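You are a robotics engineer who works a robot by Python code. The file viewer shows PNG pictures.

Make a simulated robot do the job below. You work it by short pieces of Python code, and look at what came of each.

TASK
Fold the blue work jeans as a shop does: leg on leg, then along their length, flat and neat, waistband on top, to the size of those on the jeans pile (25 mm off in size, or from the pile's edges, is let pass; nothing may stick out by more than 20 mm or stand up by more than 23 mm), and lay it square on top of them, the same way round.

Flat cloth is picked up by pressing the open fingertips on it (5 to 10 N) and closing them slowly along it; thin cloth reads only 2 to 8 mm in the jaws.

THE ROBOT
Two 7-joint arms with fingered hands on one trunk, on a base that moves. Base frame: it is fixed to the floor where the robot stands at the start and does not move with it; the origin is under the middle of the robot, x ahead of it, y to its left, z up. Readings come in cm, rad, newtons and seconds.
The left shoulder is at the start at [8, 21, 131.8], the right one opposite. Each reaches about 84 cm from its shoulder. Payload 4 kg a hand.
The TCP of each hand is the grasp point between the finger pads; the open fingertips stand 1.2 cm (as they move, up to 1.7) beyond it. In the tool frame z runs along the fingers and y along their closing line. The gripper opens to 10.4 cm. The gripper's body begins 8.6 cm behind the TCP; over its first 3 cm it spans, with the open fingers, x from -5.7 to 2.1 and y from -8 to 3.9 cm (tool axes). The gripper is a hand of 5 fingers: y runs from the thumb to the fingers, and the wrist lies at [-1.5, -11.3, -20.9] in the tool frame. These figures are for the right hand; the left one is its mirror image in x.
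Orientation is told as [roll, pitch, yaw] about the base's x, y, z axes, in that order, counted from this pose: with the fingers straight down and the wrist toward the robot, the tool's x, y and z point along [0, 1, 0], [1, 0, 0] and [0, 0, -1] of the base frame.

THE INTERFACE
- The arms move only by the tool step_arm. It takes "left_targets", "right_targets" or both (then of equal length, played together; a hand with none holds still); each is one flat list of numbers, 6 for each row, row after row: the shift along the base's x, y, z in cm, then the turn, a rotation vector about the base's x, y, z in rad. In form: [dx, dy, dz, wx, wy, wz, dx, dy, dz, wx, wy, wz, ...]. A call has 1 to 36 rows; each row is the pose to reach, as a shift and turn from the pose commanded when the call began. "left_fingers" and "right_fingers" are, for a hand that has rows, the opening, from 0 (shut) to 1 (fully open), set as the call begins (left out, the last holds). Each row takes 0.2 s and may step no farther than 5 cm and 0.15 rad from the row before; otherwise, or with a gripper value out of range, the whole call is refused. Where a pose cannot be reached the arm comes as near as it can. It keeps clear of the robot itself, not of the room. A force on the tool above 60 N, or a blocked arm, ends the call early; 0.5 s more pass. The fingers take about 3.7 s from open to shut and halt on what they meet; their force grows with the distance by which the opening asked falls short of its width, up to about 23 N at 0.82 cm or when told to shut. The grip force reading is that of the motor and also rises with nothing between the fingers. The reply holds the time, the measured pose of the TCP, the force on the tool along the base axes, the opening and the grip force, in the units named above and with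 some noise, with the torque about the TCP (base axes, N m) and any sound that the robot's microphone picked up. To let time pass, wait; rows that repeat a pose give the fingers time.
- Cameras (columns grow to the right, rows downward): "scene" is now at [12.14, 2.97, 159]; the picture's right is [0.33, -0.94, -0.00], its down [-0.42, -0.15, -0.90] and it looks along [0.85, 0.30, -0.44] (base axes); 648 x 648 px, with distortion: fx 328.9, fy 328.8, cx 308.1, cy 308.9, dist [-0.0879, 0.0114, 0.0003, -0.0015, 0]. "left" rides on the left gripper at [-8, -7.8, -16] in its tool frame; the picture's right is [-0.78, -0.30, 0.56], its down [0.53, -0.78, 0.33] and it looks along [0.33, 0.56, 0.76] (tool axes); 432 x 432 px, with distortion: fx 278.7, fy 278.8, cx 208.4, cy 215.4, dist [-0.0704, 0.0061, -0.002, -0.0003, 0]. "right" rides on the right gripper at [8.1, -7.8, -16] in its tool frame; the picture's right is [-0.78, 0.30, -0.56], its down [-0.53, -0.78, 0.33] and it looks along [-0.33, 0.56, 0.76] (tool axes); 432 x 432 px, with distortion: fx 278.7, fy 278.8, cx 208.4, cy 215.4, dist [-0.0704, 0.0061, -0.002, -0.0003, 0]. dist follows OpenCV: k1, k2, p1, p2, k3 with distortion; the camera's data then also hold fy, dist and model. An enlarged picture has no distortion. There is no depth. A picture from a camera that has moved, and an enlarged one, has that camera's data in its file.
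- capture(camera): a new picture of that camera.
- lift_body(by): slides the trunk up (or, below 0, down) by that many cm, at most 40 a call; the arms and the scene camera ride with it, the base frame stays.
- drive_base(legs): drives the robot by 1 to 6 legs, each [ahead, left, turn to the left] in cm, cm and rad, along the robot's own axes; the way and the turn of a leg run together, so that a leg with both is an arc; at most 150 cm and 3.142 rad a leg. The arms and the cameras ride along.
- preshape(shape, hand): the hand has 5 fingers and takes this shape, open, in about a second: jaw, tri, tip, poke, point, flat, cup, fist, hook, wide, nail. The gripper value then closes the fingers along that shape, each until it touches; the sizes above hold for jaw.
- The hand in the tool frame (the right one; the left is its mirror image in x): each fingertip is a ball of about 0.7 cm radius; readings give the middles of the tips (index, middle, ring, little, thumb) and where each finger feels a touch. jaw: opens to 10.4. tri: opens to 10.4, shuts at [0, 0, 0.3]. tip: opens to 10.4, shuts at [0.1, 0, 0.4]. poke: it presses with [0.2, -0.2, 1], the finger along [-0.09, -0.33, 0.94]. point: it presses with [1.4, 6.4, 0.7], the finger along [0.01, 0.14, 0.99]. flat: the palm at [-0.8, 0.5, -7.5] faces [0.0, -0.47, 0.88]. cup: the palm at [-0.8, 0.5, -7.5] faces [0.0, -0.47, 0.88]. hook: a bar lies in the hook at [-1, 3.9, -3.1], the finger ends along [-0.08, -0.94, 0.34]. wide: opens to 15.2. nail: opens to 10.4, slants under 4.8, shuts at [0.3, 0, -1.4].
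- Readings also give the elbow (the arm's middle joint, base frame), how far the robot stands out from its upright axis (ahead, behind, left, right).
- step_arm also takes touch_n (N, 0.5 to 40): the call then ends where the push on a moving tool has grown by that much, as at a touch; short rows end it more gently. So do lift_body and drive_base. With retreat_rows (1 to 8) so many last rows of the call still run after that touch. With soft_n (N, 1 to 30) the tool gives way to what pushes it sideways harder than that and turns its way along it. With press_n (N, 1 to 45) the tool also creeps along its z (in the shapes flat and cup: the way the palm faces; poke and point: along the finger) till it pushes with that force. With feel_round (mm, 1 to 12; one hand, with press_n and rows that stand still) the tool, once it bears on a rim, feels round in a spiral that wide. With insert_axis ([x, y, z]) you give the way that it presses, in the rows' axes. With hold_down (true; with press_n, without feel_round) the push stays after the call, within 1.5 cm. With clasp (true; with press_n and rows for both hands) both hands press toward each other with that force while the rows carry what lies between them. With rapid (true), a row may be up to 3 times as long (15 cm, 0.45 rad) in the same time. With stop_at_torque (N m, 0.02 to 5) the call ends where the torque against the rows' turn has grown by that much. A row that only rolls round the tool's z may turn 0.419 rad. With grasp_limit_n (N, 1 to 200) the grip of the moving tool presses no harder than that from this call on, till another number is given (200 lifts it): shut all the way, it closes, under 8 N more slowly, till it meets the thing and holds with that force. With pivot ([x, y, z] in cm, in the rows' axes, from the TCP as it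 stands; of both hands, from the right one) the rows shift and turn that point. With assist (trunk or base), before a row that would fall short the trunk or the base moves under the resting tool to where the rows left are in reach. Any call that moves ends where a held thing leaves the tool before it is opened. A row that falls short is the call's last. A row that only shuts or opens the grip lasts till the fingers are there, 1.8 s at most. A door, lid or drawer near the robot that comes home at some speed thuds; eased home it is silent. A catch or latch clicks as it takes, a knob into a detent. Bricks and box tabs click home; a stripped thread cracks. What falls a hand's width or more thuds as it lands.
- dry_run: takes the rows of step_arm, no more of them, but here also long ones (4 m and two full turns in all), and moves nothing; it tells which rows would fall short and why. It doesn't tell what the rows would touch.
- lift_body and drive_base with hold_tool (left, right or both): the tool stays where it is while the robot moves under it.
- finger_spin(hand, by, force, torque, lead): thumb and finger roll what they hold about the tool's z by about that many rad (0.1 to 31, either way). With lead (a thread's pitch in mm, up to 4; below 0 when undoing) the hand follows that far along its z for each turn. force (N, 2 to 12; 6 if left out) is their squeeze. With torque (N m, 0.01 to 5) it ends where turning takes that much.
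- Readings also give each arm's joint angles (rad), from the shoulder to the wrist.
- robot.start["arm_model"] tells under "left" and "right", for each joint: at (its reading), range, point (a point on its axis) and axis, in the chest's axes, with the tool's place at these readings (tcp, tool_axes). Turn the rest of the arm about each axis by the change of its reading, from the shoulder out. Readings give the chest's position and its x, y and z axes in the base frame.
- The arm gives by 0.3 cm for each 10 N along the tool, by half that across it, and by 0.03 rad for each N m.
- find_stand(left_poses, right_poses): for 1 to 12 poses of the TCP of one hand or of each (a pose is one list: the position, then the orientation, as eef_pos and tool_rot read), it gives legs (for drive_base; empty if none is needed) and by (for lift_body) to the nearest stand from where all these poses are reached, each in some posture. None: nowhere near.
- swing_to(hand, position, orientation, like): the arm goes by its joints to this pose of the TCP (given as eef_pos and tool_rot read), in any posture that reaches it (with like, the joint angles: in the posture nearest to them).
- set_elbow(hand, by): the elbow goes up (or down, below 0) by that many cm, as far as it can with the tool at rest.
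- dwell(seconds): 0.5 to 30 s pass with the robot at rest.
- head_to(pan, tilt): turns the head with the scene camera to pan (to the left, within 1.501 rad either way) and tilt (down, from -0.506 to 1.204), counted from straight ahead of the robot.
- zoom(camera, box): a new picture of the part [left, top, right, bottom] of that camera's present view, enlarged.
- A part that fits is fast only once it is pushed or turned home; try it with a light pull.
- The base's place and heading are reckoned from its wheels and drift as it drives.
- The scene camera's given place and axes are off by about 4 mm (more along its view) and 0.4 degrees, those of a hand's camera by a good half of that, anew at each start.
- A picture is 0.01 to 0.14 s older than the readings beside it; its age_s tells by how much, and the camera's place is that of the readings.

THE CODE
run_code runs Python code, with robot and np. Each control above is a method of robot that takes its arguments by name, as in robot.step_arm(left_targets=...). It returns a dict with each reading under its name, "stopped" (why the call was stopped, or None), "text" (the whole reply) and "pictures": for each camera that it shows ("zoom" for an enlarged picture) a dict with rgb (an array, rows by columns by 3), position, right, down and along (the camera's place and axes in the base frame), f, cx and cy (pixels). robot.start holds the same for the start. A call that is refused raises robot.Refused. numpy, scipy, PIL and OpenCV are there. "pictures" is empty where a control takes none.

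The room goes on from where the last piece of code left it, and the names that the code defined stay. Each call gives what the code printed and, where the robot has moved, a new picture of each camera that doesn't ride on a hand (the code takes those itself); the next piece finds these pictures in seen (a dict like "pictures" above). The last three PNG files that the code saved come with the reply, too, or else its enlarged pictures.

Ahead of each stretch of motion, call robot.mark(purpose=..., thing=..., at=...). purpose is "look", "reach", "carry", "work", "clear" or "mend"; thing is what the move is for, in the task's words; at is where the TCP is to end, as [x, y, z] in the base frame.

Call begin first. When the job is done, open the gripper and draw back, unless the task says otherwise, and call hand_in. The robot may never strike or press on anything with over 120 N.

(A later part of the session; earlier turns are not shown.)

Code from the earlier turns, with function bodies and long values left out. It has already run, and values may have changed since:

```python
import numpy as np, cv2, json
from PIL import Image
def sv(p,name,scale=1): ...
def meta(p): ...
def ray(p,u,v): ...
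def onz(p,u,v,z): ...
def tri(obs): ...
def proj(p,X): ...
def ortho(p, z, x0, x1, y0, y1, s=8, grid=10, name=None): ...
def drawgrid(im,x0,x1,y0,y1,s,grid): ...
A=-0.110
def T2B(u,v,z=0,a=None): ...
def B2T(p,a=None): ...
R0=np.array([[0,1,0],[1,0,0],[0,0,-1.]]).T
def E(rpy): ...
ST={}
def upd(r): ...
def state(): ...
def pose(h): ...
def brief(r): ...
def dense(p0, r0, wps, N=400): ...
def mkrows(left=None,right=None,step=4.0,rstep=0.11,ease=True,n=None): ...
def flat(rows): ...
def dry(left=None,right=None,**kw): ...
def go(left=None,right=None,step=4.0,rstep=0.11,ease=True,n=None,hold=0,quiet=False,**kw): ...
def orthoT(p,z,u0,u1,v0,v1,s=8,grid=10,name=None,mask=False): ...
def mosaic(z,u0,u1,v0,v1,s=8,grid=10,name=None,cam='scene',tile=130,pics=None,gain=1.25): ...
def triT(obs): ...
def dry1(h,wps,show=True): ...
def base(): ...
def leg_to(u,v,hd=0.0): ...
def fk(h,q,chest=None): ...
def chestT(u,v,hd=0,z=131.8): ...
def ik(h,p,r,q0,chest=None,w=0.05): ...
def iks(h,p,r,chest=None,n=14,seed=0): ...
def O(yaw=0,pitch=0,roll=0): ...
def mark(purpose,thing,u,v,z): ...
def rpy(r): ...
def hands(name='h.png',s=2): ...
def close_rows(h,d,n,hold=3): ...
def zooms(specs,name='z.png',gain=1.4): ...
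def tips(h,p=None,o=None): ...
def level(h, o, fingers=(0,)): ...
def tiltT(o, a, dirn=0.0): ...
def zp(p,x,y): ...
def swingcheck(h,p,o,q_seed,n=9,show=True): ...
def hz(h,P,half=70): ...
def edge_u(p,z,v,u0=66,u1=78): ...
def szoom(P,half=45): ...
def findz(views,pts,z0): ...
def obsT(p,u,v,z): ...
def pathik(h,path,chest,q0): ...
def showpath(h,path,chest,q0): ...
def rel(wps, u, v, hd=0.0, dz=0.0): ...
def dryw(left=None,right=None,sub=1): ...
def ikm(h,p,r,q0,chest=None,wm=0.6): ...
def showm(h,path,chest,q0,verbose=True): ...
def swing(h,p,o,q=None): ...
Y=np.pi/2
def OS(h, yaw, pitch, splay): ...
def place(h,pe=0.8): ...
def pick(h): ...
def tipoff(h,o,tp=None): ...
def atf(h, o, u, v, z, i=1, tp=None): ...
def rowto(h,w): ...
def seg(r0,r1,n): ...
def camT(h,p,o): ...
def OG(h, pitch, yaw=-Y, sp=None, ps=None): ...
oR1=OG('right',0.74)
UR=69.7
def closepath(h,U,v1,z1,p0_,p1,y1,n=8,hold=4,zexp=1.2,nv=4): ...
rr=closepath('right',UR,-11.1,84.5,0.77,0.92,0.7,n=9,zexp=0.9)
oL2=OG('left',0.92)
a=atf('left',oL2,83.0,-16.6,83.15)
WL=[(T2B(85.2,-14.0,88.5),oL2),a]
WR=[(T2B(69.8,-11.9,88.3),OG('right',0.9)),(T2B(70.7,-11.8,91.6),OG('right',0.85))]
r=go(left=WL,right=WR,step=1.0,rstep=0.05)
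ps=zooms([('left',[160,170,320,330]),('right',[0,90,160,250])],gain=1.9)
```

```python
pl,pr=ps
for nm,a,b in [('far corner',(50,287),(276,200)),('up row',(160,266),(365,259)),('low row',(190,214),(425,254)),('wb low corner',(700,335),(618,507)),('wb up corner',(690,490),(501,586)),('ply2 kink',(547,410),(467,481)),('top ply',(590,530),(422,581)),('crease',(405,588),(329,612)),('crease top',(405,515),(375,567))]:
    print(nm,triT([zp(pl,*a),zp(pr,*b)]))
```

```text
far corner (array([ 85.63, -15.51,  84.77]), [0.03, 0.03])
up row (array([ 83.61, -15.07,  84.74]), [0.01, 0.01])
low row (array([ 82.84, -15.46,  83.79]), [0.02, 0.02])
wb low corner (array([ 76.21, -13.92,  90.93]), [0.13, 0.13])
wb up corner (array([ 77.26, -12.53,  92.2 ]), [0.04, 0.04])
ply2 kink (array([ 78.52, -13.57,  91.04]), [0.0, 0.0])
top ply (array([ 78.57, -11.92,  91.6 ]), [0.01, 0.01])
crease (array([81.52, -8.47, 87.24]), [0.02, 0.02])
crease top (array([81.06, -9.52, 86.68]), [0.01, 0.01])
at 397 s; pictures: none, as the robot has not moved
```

```python
oL3=OG('left',0.86)
WL=[atf('left',oL3,82.3,-16.6,82.95),atf('left',oL3,82.2,-14.0,82.9),atf('left',oL2,82.2,-11.0,83.05)]
WR=[(T2B(71.2,-11.4,93.8),OG('right',0.82))]*3
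r=go(left=WL,right=WR,step=0.7,rstep=0.05,ease=False)
print(tips('left').round(2))
L,R=hands()
ps=zooms([('left',[130,140,290,300]),('right',[0,90,160,250])],gain=1.9)
```

```text
t 399.7 stopped: None
  left T [82.19 -8.15 88.14] rot [-0.274, 0.916, -1.6] F [-1.6, -3.5, -2.0] open 9.8 grip 0.1 elb [ 92.  13. 118.]
  right T [ 71.22 -11.39  93.81] rot [0.286, 0.82, -1.742] F [1.6, 3.5, -2.4] open 0.0 grip 11.7 elb [ 37. -32. 120.]
  | left joints allow a turn about the tool's z of: [1.222, -1.92]
  | right joints allow a turn about the tool's z of: [1.745, -6.283]
[[ 81.86 -11.64  83.38]
 [ 83.45 -11.05  83.07]
 [ 85.08 -10.99  82.9 ]
 [ 87.19 -11.72  84.06]
 [ 81.85  -4.39  92.75]]
at 400 s; pictures: scene, h.png, z.png
```

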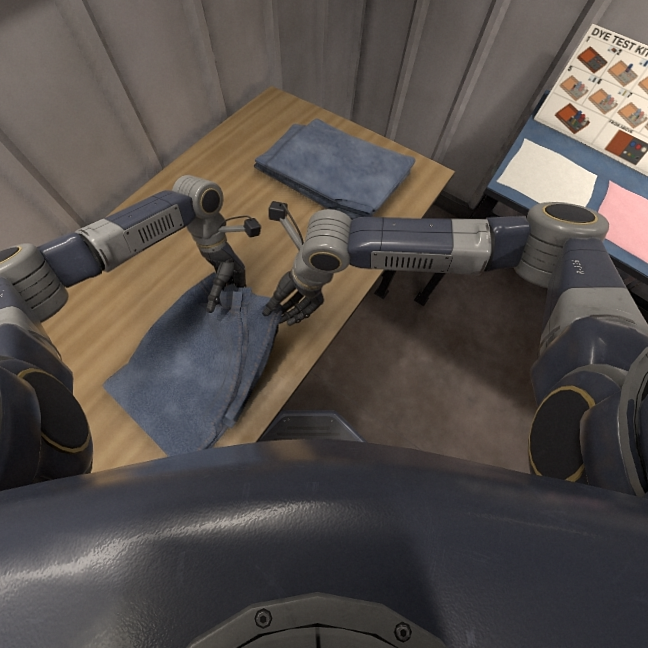

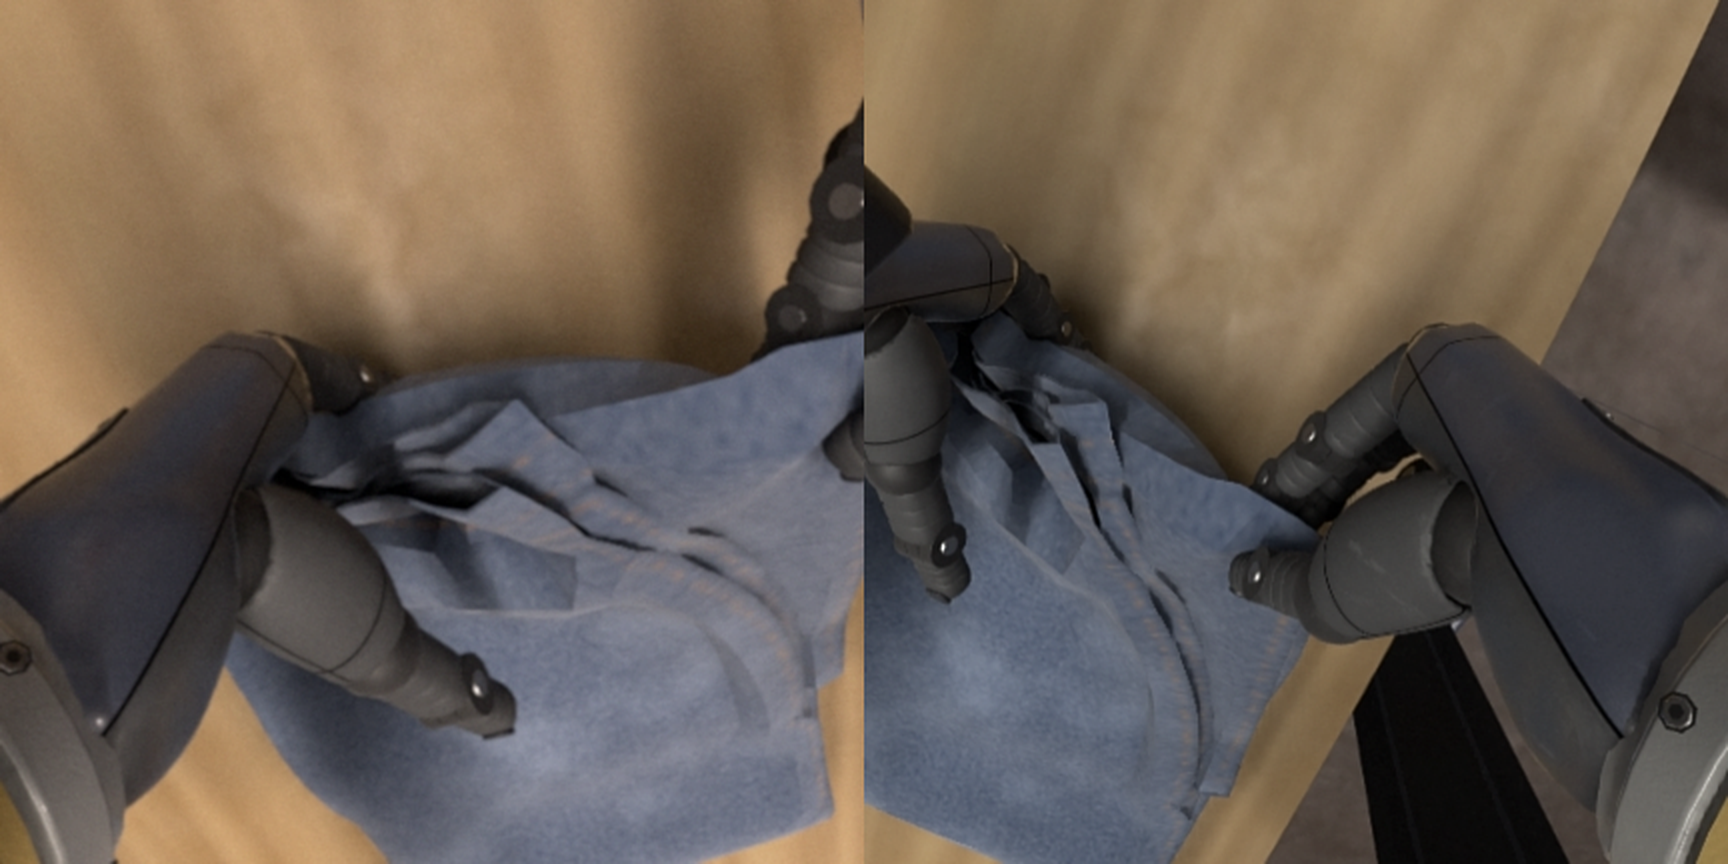

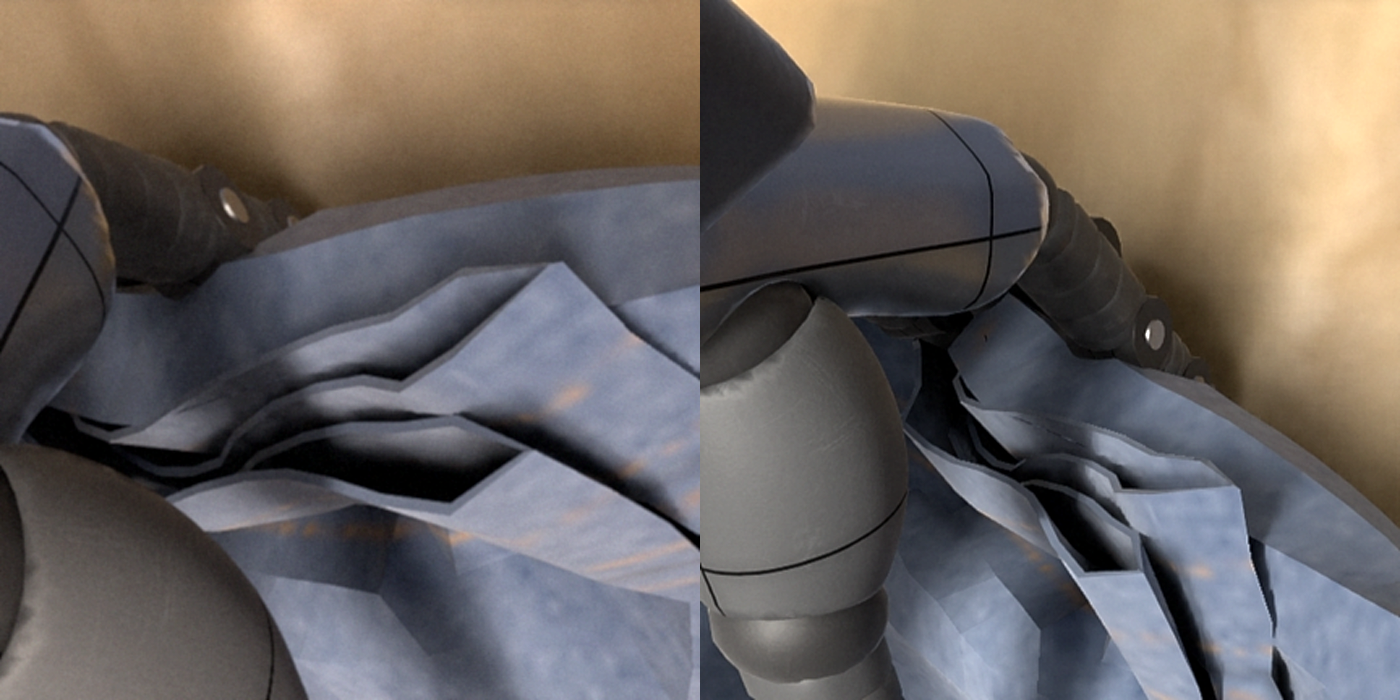

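```python
WL=[(T2B(82.6,-8.15,88.3),oL2),(T2B(83.1,-8.2,88.5),OG('left',0.95))]
WR=[(T2B(70.0,-11.9,90.3),OG('right',0.88)),(T2B(68.8,-12.3,87.0),OG('right',0.95))]
r=go(left=WL,right=WR,step=1.1,rstep=0.05)
print(tips('left').round(2))
L,R=hands()
ps=zooms([('left',[130,130,290,290]),('right',[0,110,160,270])],gain=1.9)
pk=mosaic(85,58,105,-25,32,s=16,name='m.png')
```

```text
t 402.0 stopped: None
  left T [83.05 -8.18 88.52] rot [-0.274, 0.96, -1.607] F [-3.1, -3.2, -2.2] open 9.83 grip 0.0 elb [ 92.  12. 118.]
  right T [ 68.77 -12.4   87.08] rot [0.278, 0.946, -1.761] F [1.1, 2.5, 1.8] open 0.0 grip 12.3 elb [ 33. -31. 116.]
  | left joints allow a turn about the tool's z of: [1.047, -1.745]
  | right joints allow a turn about the tool's z of: [1.92, -2.967]
[[ 82.72 -11.78  83.47]
 [ 84.06 -10.95  83.28]
 [ 85.91 -10.82  83.15]
 [ 88.01 -11.61  84.27]
 [ 82.75  -4.63  93.29]]
at 402 s; pictures: scene, h.png, z.png, m.png
```

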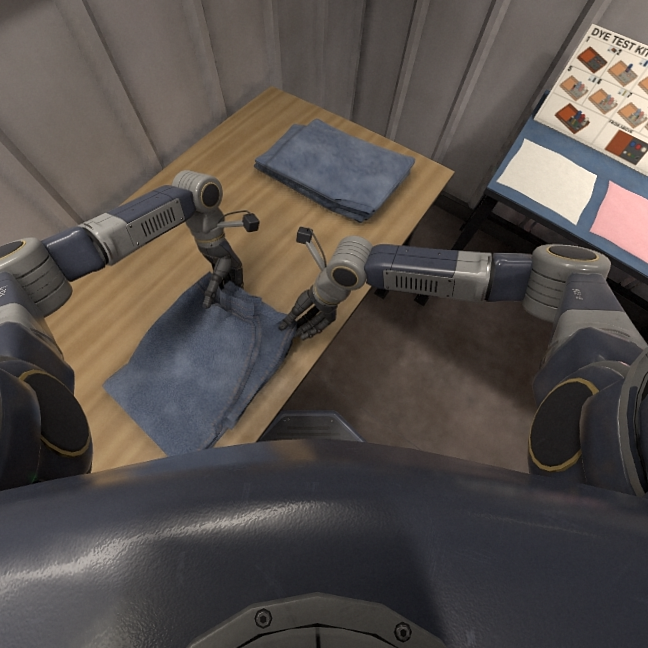

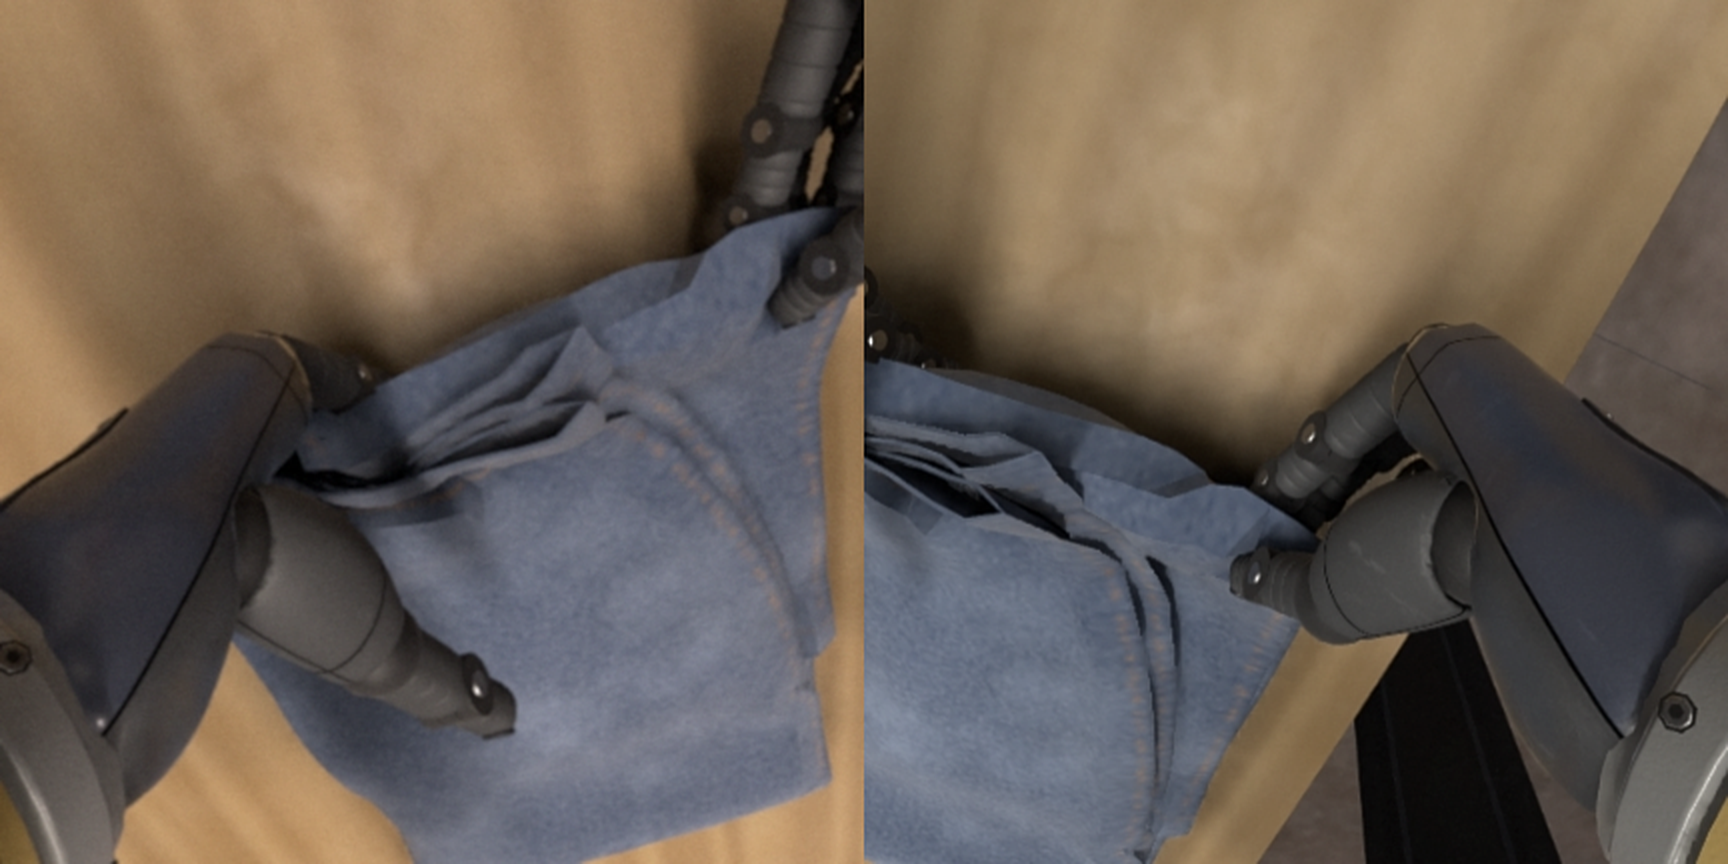

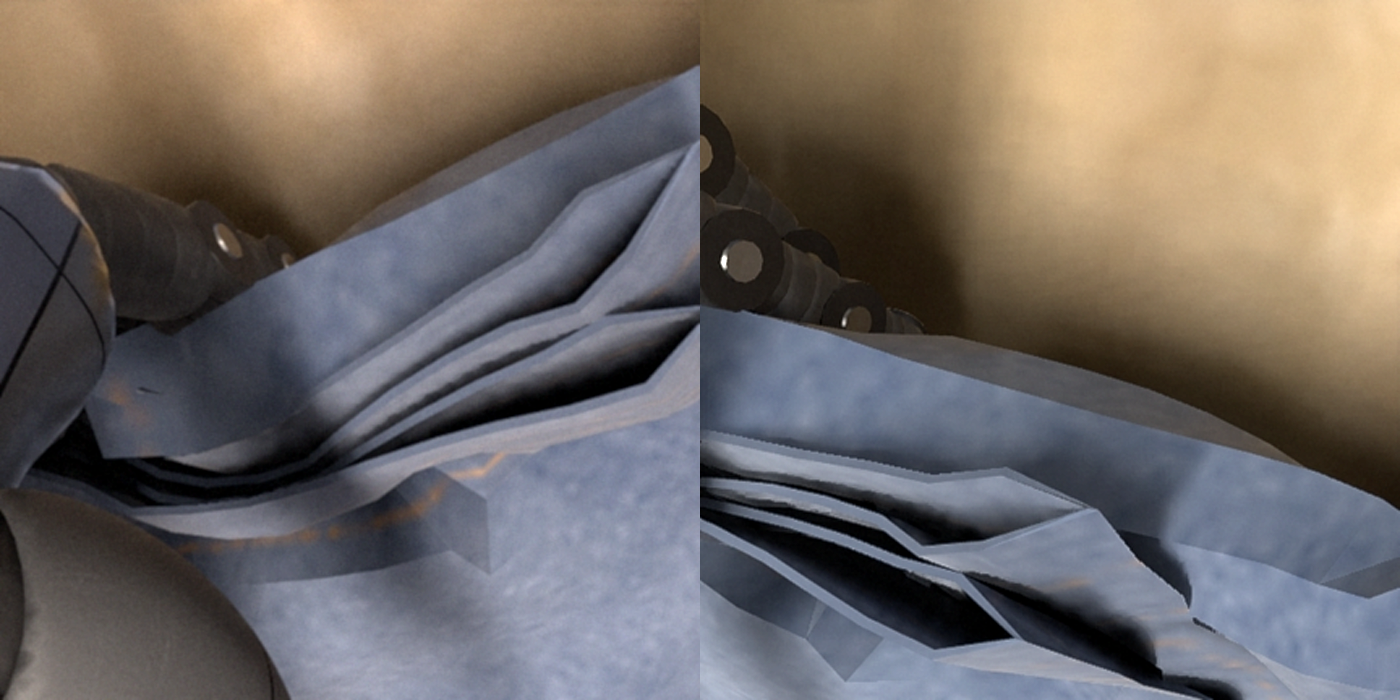

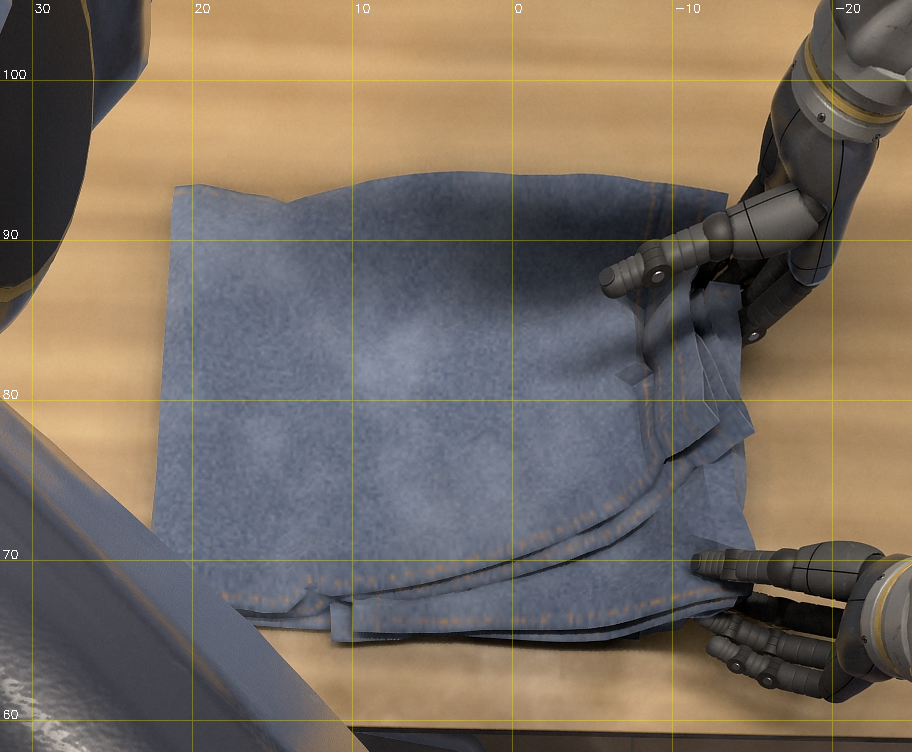

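```python
mark('work','blue work jeans, waistband end',83.2,-10.7,86.3)
rl=closepath('left',83.1,-10.6,85.2,0.96,1.1,1.0,n=16,zexp=1.0,nv=9)
print(rl.round(2)[[0,3,7,11,15],:])
r=upd(robot.step_arm(**flat({'left_targets':rl}),left_fingers=0.0,grasp_limit_n=12));brief(r)
print(tips('left').round(2),ST['left_fingertips'])
L,R=hands()
ps=zooms([('left',[150,190,290,330]),('scene',[195,265,285,355])],gain=1.9)
```

```text
[[-0.02 -0.22 -0.09  0.02 -0.    0.  ]
 [-0.08 -0.84 -0.4   0.06 -0.01  0.  ]
 [-0.15 -1.55 -0.89  0.12 -0.02  0.  ]
 [-0.2  -2.14 -1.48  0.14 -0.02  0.  ]
 [-0.25 -2.71 -2.08  0.14 -0.02  0.  ]]
t 407.5 stopped: None
  left T [ 83.17 -10.92  86.42] rot [-0.246, 1.094, -1.581] F [-1.8, -1.1, -2.0] open 0.73 grip 11.3 elb [ 89.   5. 117.]
  right T [ 68.76 -12.43  87.06] rot [0.276, 0.946, -1.763] F [1.2, 3.3, 1.4] open 0.0 grip 11.7 elb [ 33. -31. 116.]
  | left joints allow a turn about the tool's z of: [0.698, -1.396]
[[ 82.29 -11.03  85.64]
 [ 84.01 -10.51  85.55]
 [ 85.71 -10.09  86.16]
 [ 87.8  -12.38  82.89]
 [ 83.02  -9.73  88.08]] [[-0.78, 0.7, 0.54], [1.02, 0.63, 0.45], [2.68, -0.03, -0.03], [4.3, 4.02, -1.17], [0.04, -2.02, 0.3]]
at 408 s; pictures: scene, h.png, z.png
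```

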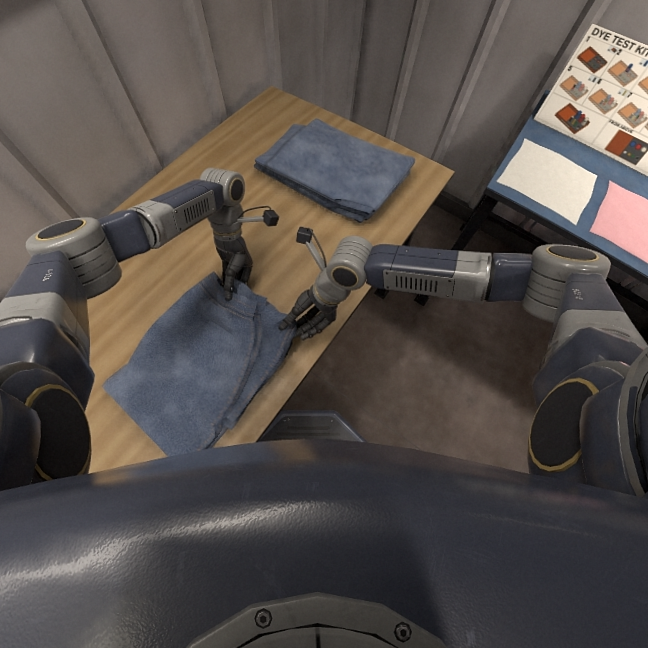

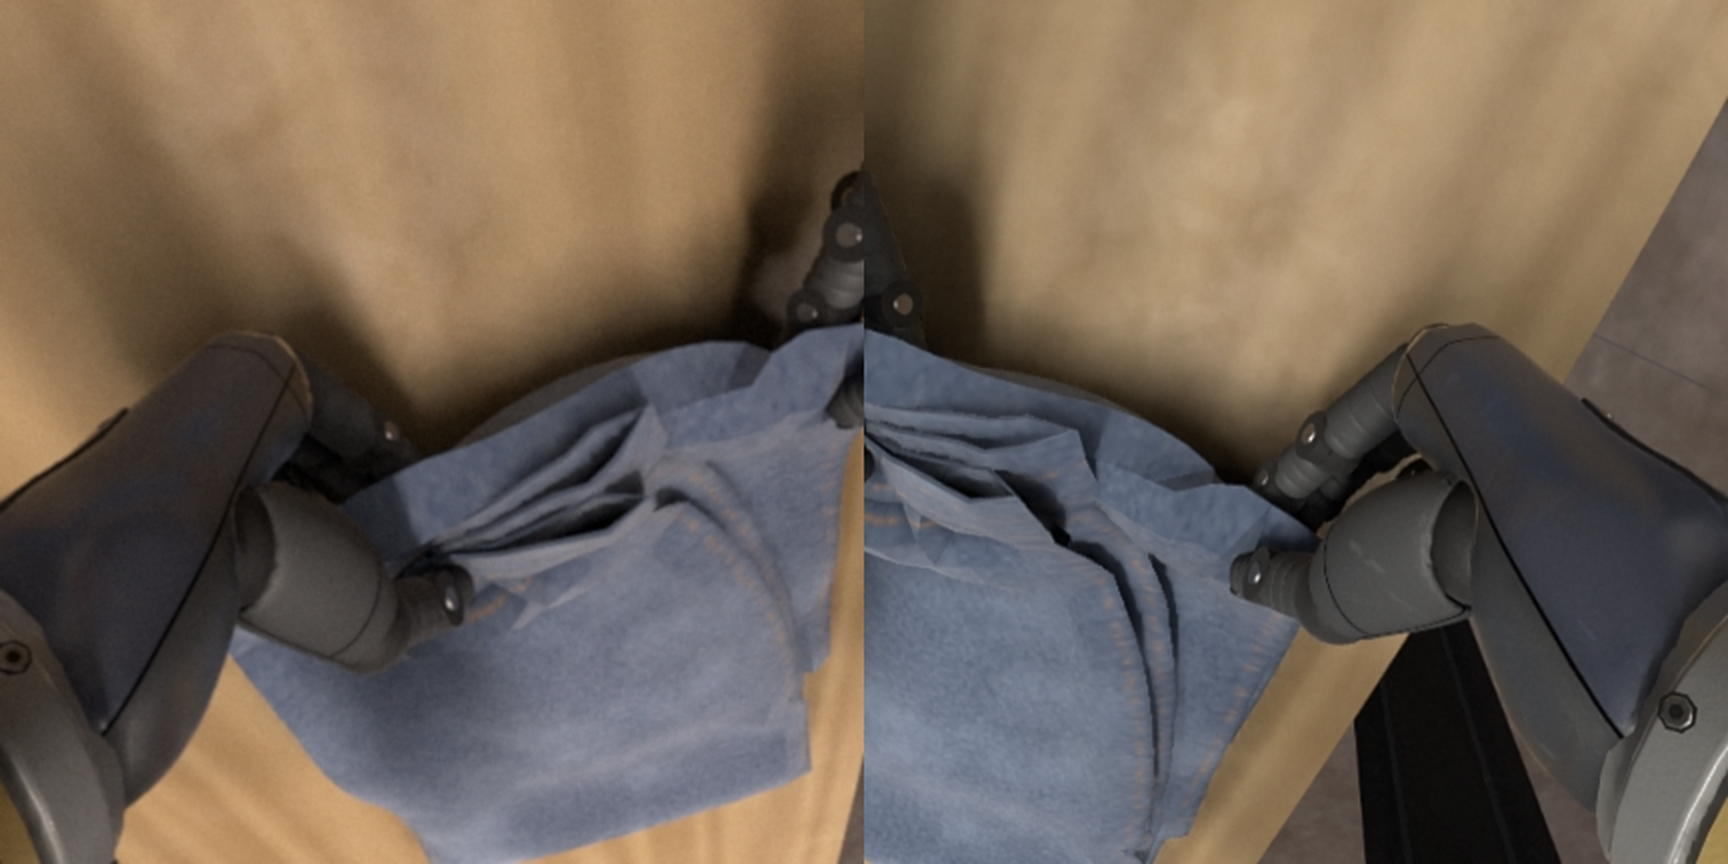

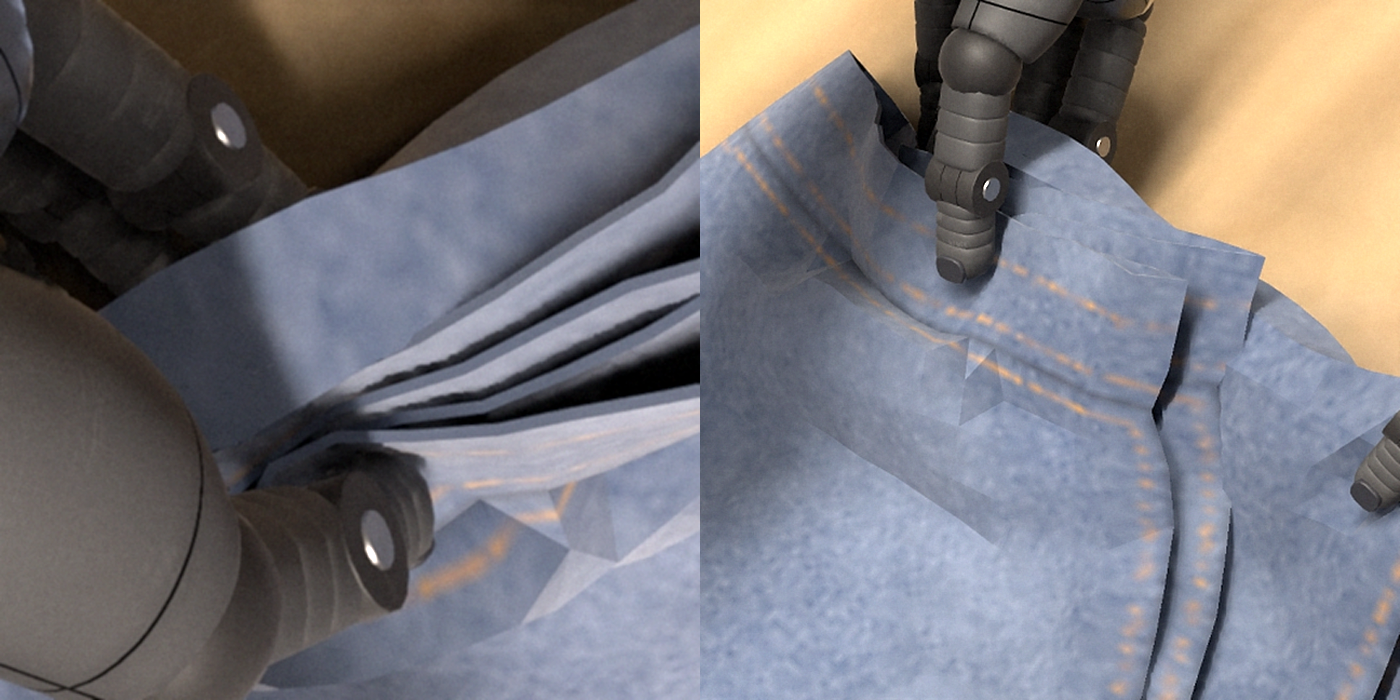

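```python
print(ST['trunk travel left (down, up)'])
mark('carry','blue work jeans',104,-58,91)
r=upd(robot.lift_body(by=13.5));brief(r);print(r['chest position'],r['trunk travel left (down, up)'])
print(ST['left_fingertips'],ST['right_fingertips'])
L,R=hands()
ps=zooms([('scene',[130,250,330,450])],gain=1.6)
```

```text
[-69.4, 14.6]
t 409.7 stopped: None
  left T [ 83.25 -10.87  99.81] rot [-0.248, 1.093, -1.581] F [-1.5, -0.6, -4.4] open 0.68 grip 12.2 elb [ 89.   5. 131.]
  right T [ 68.78 -12.36 100.46] rot [0.265, 0.951, -1.772] F [-0.9, 1.5, -0.6] open 0.0 grip 12.0 elb [ 34. -31. 130.]
[46.14, 8.24, 145.48] [-82.9, 1.1]
[[-0.78, 0.7, 0.54], [1.02, 0.63, 0.45], [2.85, -0.01, -0.02], [4.3, 4.02, -1.17], [0.04, -2.02, 0.3]] [[0.7, 0.63, 0.49], [-1.04, 0.67, 0.58], [-2.78, 0.13, 0.1], [-4.22, 0.18, -1.12], [0.0, -1.57, 0.46]]
at 410 s; pictures: scene, h.png, z.png
```

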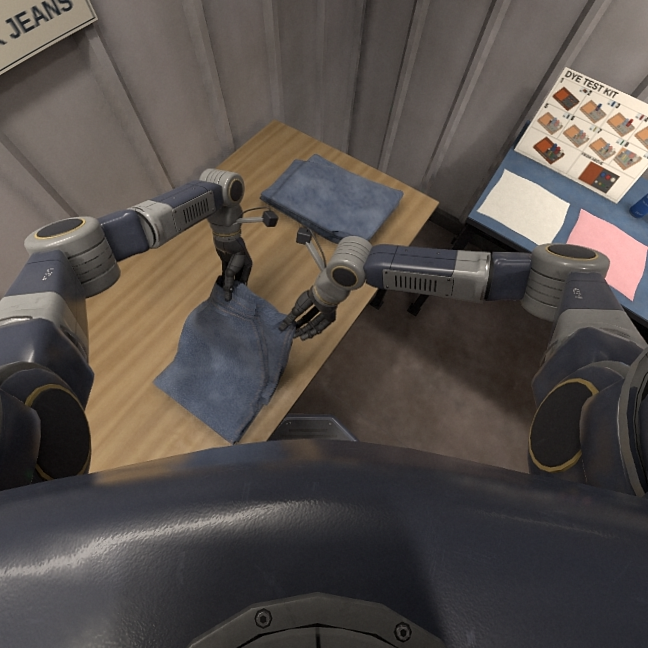

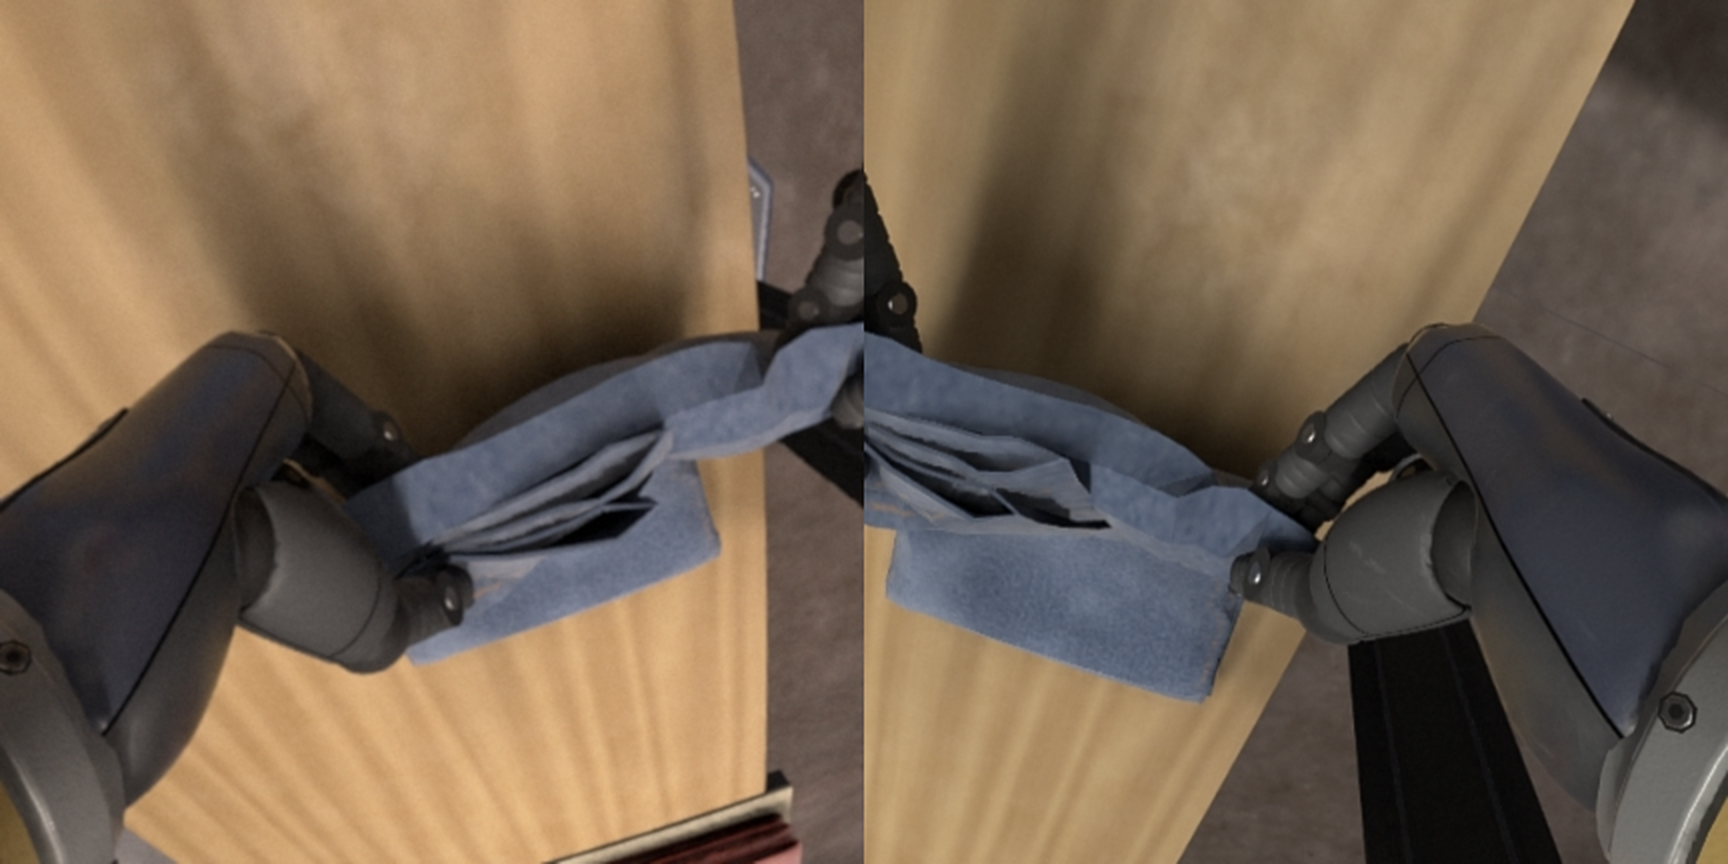

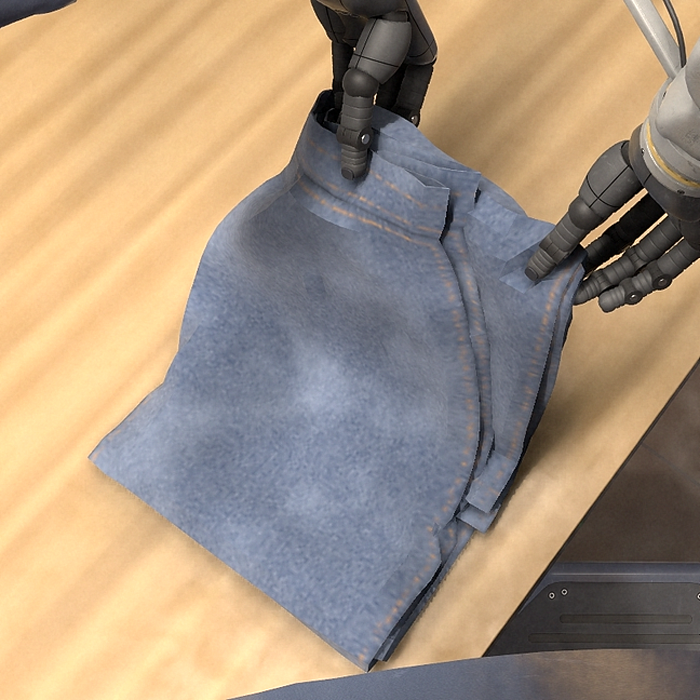

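```python
HALF=7.4;DEL=1.0
def pair(cu,cv,z,yaw,pitch,slope=None,half=None,dl=None,dpL=0.0):
    half=HALF if half is None else half;dl=DEL if dl is None else dl
    slope=Y-pitch if slope is None else slope
    e=np.array([-np.sin(yaw),np.cos(yaw),0]);f=np.array([np.cos(yaw)*np.cos(slope),np.sin(yaw)*np.cos(slope),np.sin(slope)])
    c=np.array([cu,cv,z]);l=c+half*e-f*dl/2;r=c-half*e+f*dl/2
    return (T2B(*l),OG('left',pitch+dpL,yaw)),(T2B(*r),OG('right',pitch,yaw))
def split(ps): return [p[0] for p in ps],[p[1] for p in ps]
bh=base()[2]
WL,WR=split([pair(76,-11.3,109,-Y,0.6,1.3),pair(75.5,-11.3,118.5,-Y+0.05,0.38,Y),pair(71.5,-12.5,124.5,-1.2,0.22,Y),pair(66,-14,127,bh+0.15,0.15,Y)])
rows=mkrows(WL,WR,step=2.6,rstep=0.07);print(len(rows['left_targets']))
print(robot.dry_run(**flat(rows))['text'][:400])
c=(np.array(ST['chest position']),np.array(ST['chest axes']).T)
showm('left',WL,c,ST['left_joint angles']);showm('right',WR,c,ST['right_joint angles'])
```

```text
24
every row is in reach
left fingertips at the last pose, as now bent (base frame): [[69.7, -17.7, 126.3], [70.8, -16.4, 125.7], [71.8, -14.8, 125.7], [75.8, -16.8, 125.7], [68.5, -15.2, 126.6]]
right fingertips at the last pose, as now bent (base frame): [[59.2, -25.6, 127.3], [57.8, -26.6, 126.6], [56.0, -27.1, 126.6], [54.6, -28.3, 127.3], [57.4, -24.3, 127.3]]
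[ 83. -11. 109.] [ 0.83  1.17 -1.65  1.44  1.42 -1.37  0.24] err 0.0 m (0.64, 6) elb [ 94.  17. 134.] wr [ 91. -12. 131.]
[ 83. -11. 118.] [ 1.01  1.27 -1.51  1.74  1.48 -1.35  0.34] err 0.0 m (0.66, 6) elb [ 95.  23. 137.] wr [ 90.  -7. 140.]
[ 78. -10. 124.] [ 1.14  1.29 -1.42  2.14  1.3  -1.34  0.9 ] err 0.0 m (0.43, 4) elb [ 95.  26. 137.] wr [ 83.  -0. 145.]
[ 71.  -9. 126.] [ 0.87  1.6  -1.46  2.44  1.12 -1.45  1.92] err 0.01 m (0.13, 4) elb [ 97.  18. 146.] wr [ 71.   3. 147.]
[ 69. -11. 109.] [ 0.35  1.06 -1.75  1.87  0.83 -1.41  2.42] err 0.0 m (0.58, 7) elb [ 37. -31. 131.] wr [ 61. -13. 132.]
[ 68. -12. 119.] [ 0.18  1.46 -1.68  2.02  1.05 -1.58  2.63] err 0.0 m (0.37, 7) elb [ 43. -33. 143.] wr [ 60.  -8. 141.]
[ 65. -15. 125.] [ 0.42  1.66 -1.57  2.21  1.12 -1.51  2.25] err 0.0 m (0.36, 4) elb [ 36. -35. 148.] wr [ 55. -11. 146.]
[ 61. -19. 128.] [ 0.83  1.53 -1.4   2.28  1.21 -1.34  1.49] err 0.0 m (0.29, 4) elb [ 24. -34. 144.] wr [ 49. -18. 148.]
at 410 s; pictures: scene
```

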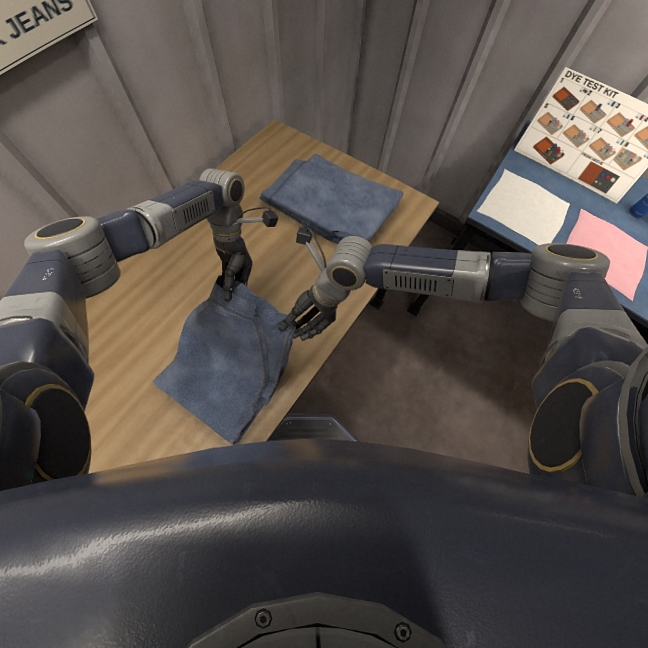

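```python
WL,WR=split([pair(76,-11.8,109,-Y,0.62,1.3),pair(75.5,-13,118.5,-Y+0.05,0.4,Y),pair(73,-15,124,-1.2,0.25,Y),pair(68.5,-17.5,127,bh+0.15,0.15,Y)])
rows=mkrows(WL,WR,step=2.3,rstep=0.06);print(len(rows['left_targets']))
t=robot.dry_run(**flat(rows))['text'][:300];print(t)
if t.startswith('every'):
    r=upd(robot.step_arm(**flat(rows)));brief(r);print(r['left_joint angles'],r['right_joint angles'])
    print(ST['left_fingertips'],ST['right_fingertips'])
    L,R=hands()
    ps=zooms([('scene',[190,150,460,420])],gain=1.6)
```

```text
28
every row is in reach
left fingertips at the last pose, as now bent (base frame): [[71.8, -21.4, 126.3], [72.9, -20.2, 125.7], [73.9, -18.6, 125.7], [77.9, -20.5, 125.7], [70.6, -18.9, 126.6]]
right fingertips at the last pose, as now bent (base frame): [[61.3, -29.4, 127.3], [59.9, -30.3, 126.6], [
t 416.4 stopped: None
  left T [ 73.79 -12.39 126.53] rot [-0.33, 0.157, -0.873] F [-0.1, -0.9, -5.6] open 0.57 grip 12.1 elb [ 95.  17. 138.]
  right T [ 63.12 -22.64 127.57] rot [0.33, 0.15, -0.965] F [2.1, 0.8, -0.5] open 0.0 grip 12.4 elb [ 24. -34. 146.]
  | left joints allow a turn about the tool's z of: [4.363, -1.396]
  | right joints allow a turn about the tool's z of: [2.094, -3.84]
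[0.834, 1.326, -1.351, 2.3, 1.012, -1.618, 1.665] [0.813, 1.6, -1.452, 2.135, 1.258, -1.229, 1.408]
[[-0.59, 0.72, 0.57], [1.02, 0.63, 0.45], [2.73, -0.04, -0.02], [4.3, 4.02, -1.17], [0.18, -1.81, 0.26]] [[0.7, 0.63, 0.49], [-1.13, 0.58, 0.6], [-2.78, 0.03, 0.11], [-4.22, 0.18, -1.12], [0.29, -1.36, 0.56]]
at 418 s; pictures: scene, h.png, z.png
```

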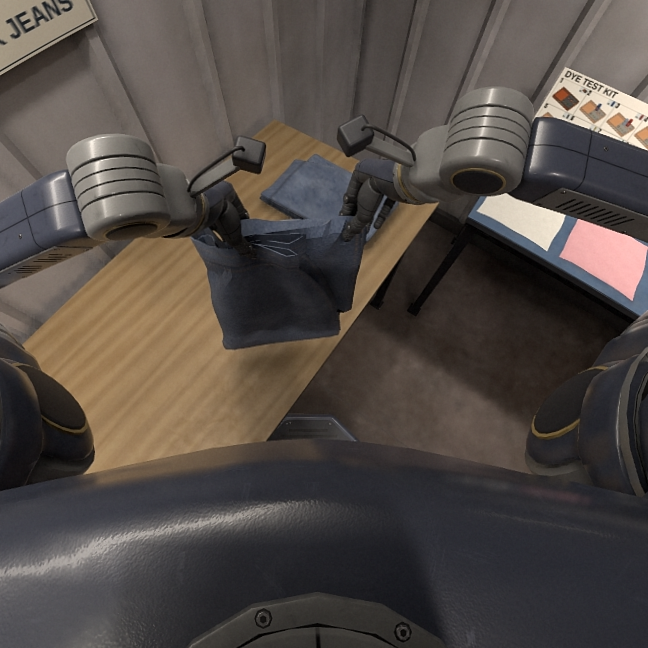

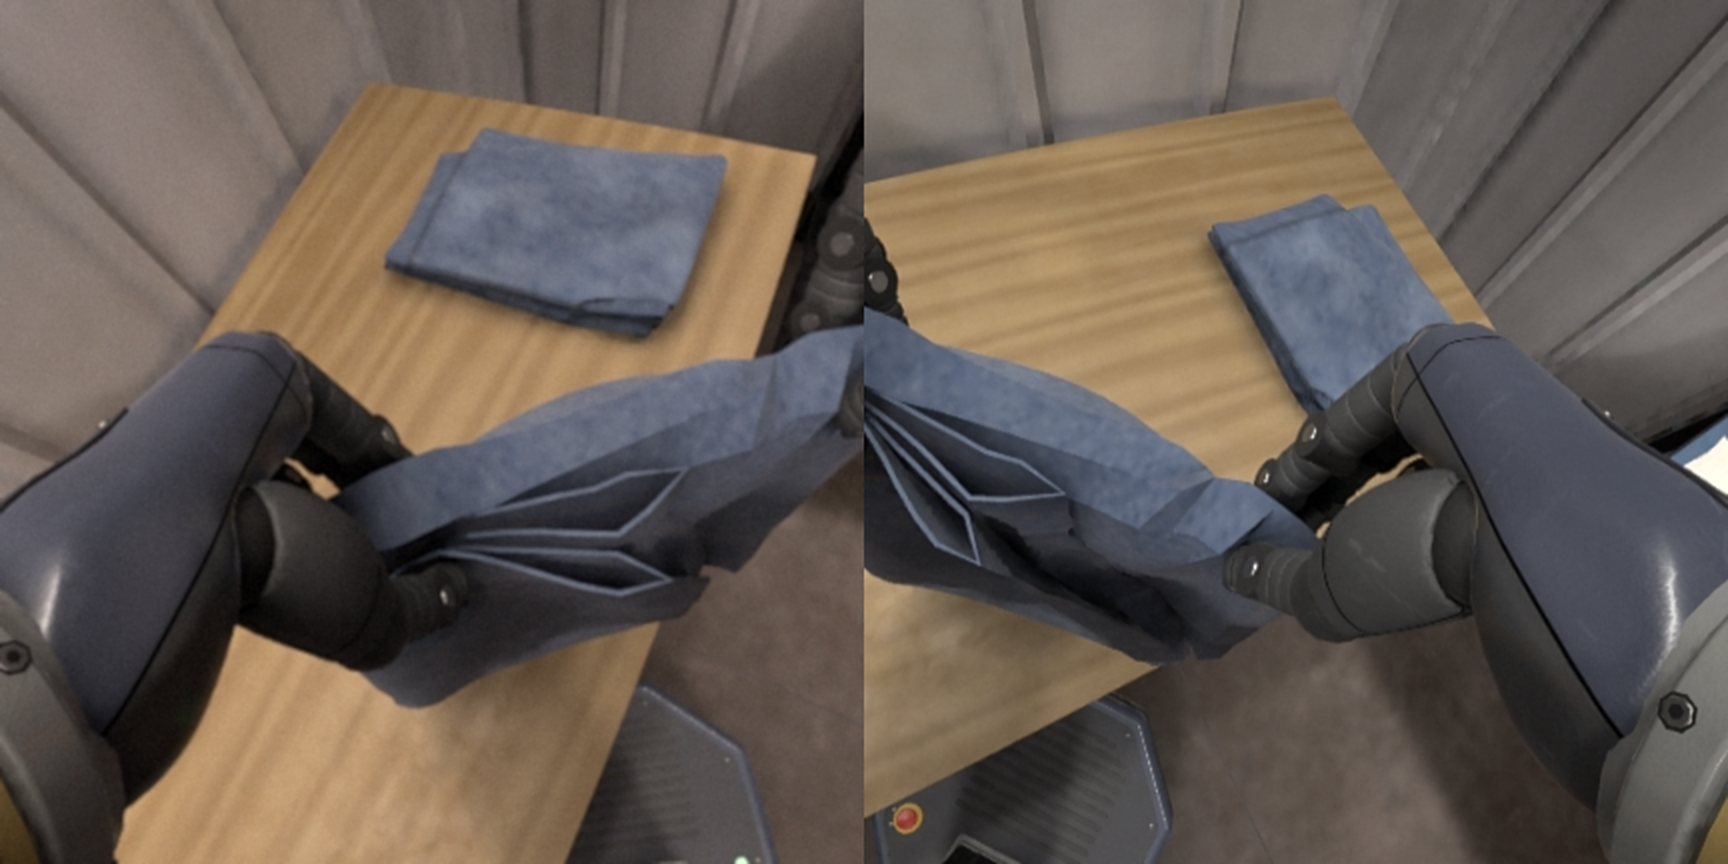

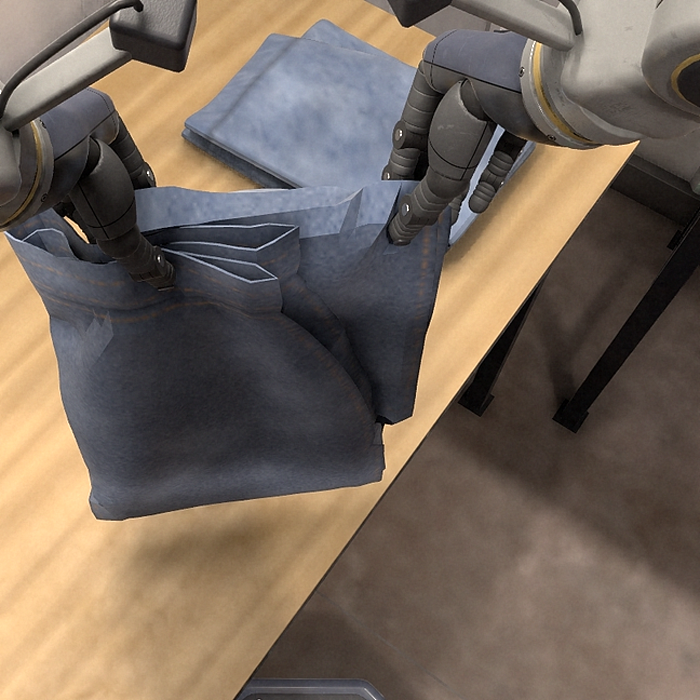

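```python
def hangview(off=-1.5,name='v.png',s=16,zlo=84,zhi=134):
    l=B2T(pose('left')[0]);r=B2T(pose('right')[0]);c=(l+r)/2;e=(l-r);e[2]=0;e/=np.linalg.norm(e);f=np.array([e[1],-e[0],0])
    es=26-(np.arange(int(46*s))+.5)/s;zs=zhi-(np.arange(int((zhi-zlo)*s))+.5)/s
    Z,Ee=np.meshgrid(zs,es,indexing='ij');U=c[0]+Ee*e[0]+off*f[0];V=c[1]+Ee*e[1]+off*f[1]
    X=np.stack([U*np.cos(A)-V*np.sin(A),U*np.sin(A)+V*np.cos(A),Z],-1)
    p=robot.capture(camera='scene')['pictures']['scene'];a,b=proj(p,X)
    ca,cb=(a.min()+a.max())/2,(b.min()+b.max())/2;h=max(a.max()-a.min(),b.max()-b.min())/2*0.85
    q=robot.zoom(camera='scene',box=[int(max(0,ca-h)),int(max(0,cb-h)),int(min(648,ca+h)),int(min(648,cb+h))])['pictures']['zoom']
    a,b=proj(q,X);im=cv2.remap(np.asarray(q['rgb']).astype(np.uint8),a.astype(np.float32),b.astype(np.float32),cv2.INTER_CUBIC)
    im=np.ascontiguousarray((255*(im/255.)**0.65).astype(np.uint8))
    for z in range(int(zlo//5*5+5),zhi,5):
        y=int((zhi-z)*s);cv2.line(im,(0,y),(im.shape[1],y),(255,255,0),1);cv2.putText(im,str(z),(2,y-2),0,.45,(255,255,255),1)
    for k in range(-20,26,5):
        x=int((26-k)*s);cv2.line(im,(x,0),(x,im.shape[0]),(255,255,0),1);cv2.putText(im,str(k),(x+2,12),0,.45,(255,255,255),1)
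    Image.fromarray(im).save(name)
hangview()
```

```text
at 419 s; pictures: v.png
```

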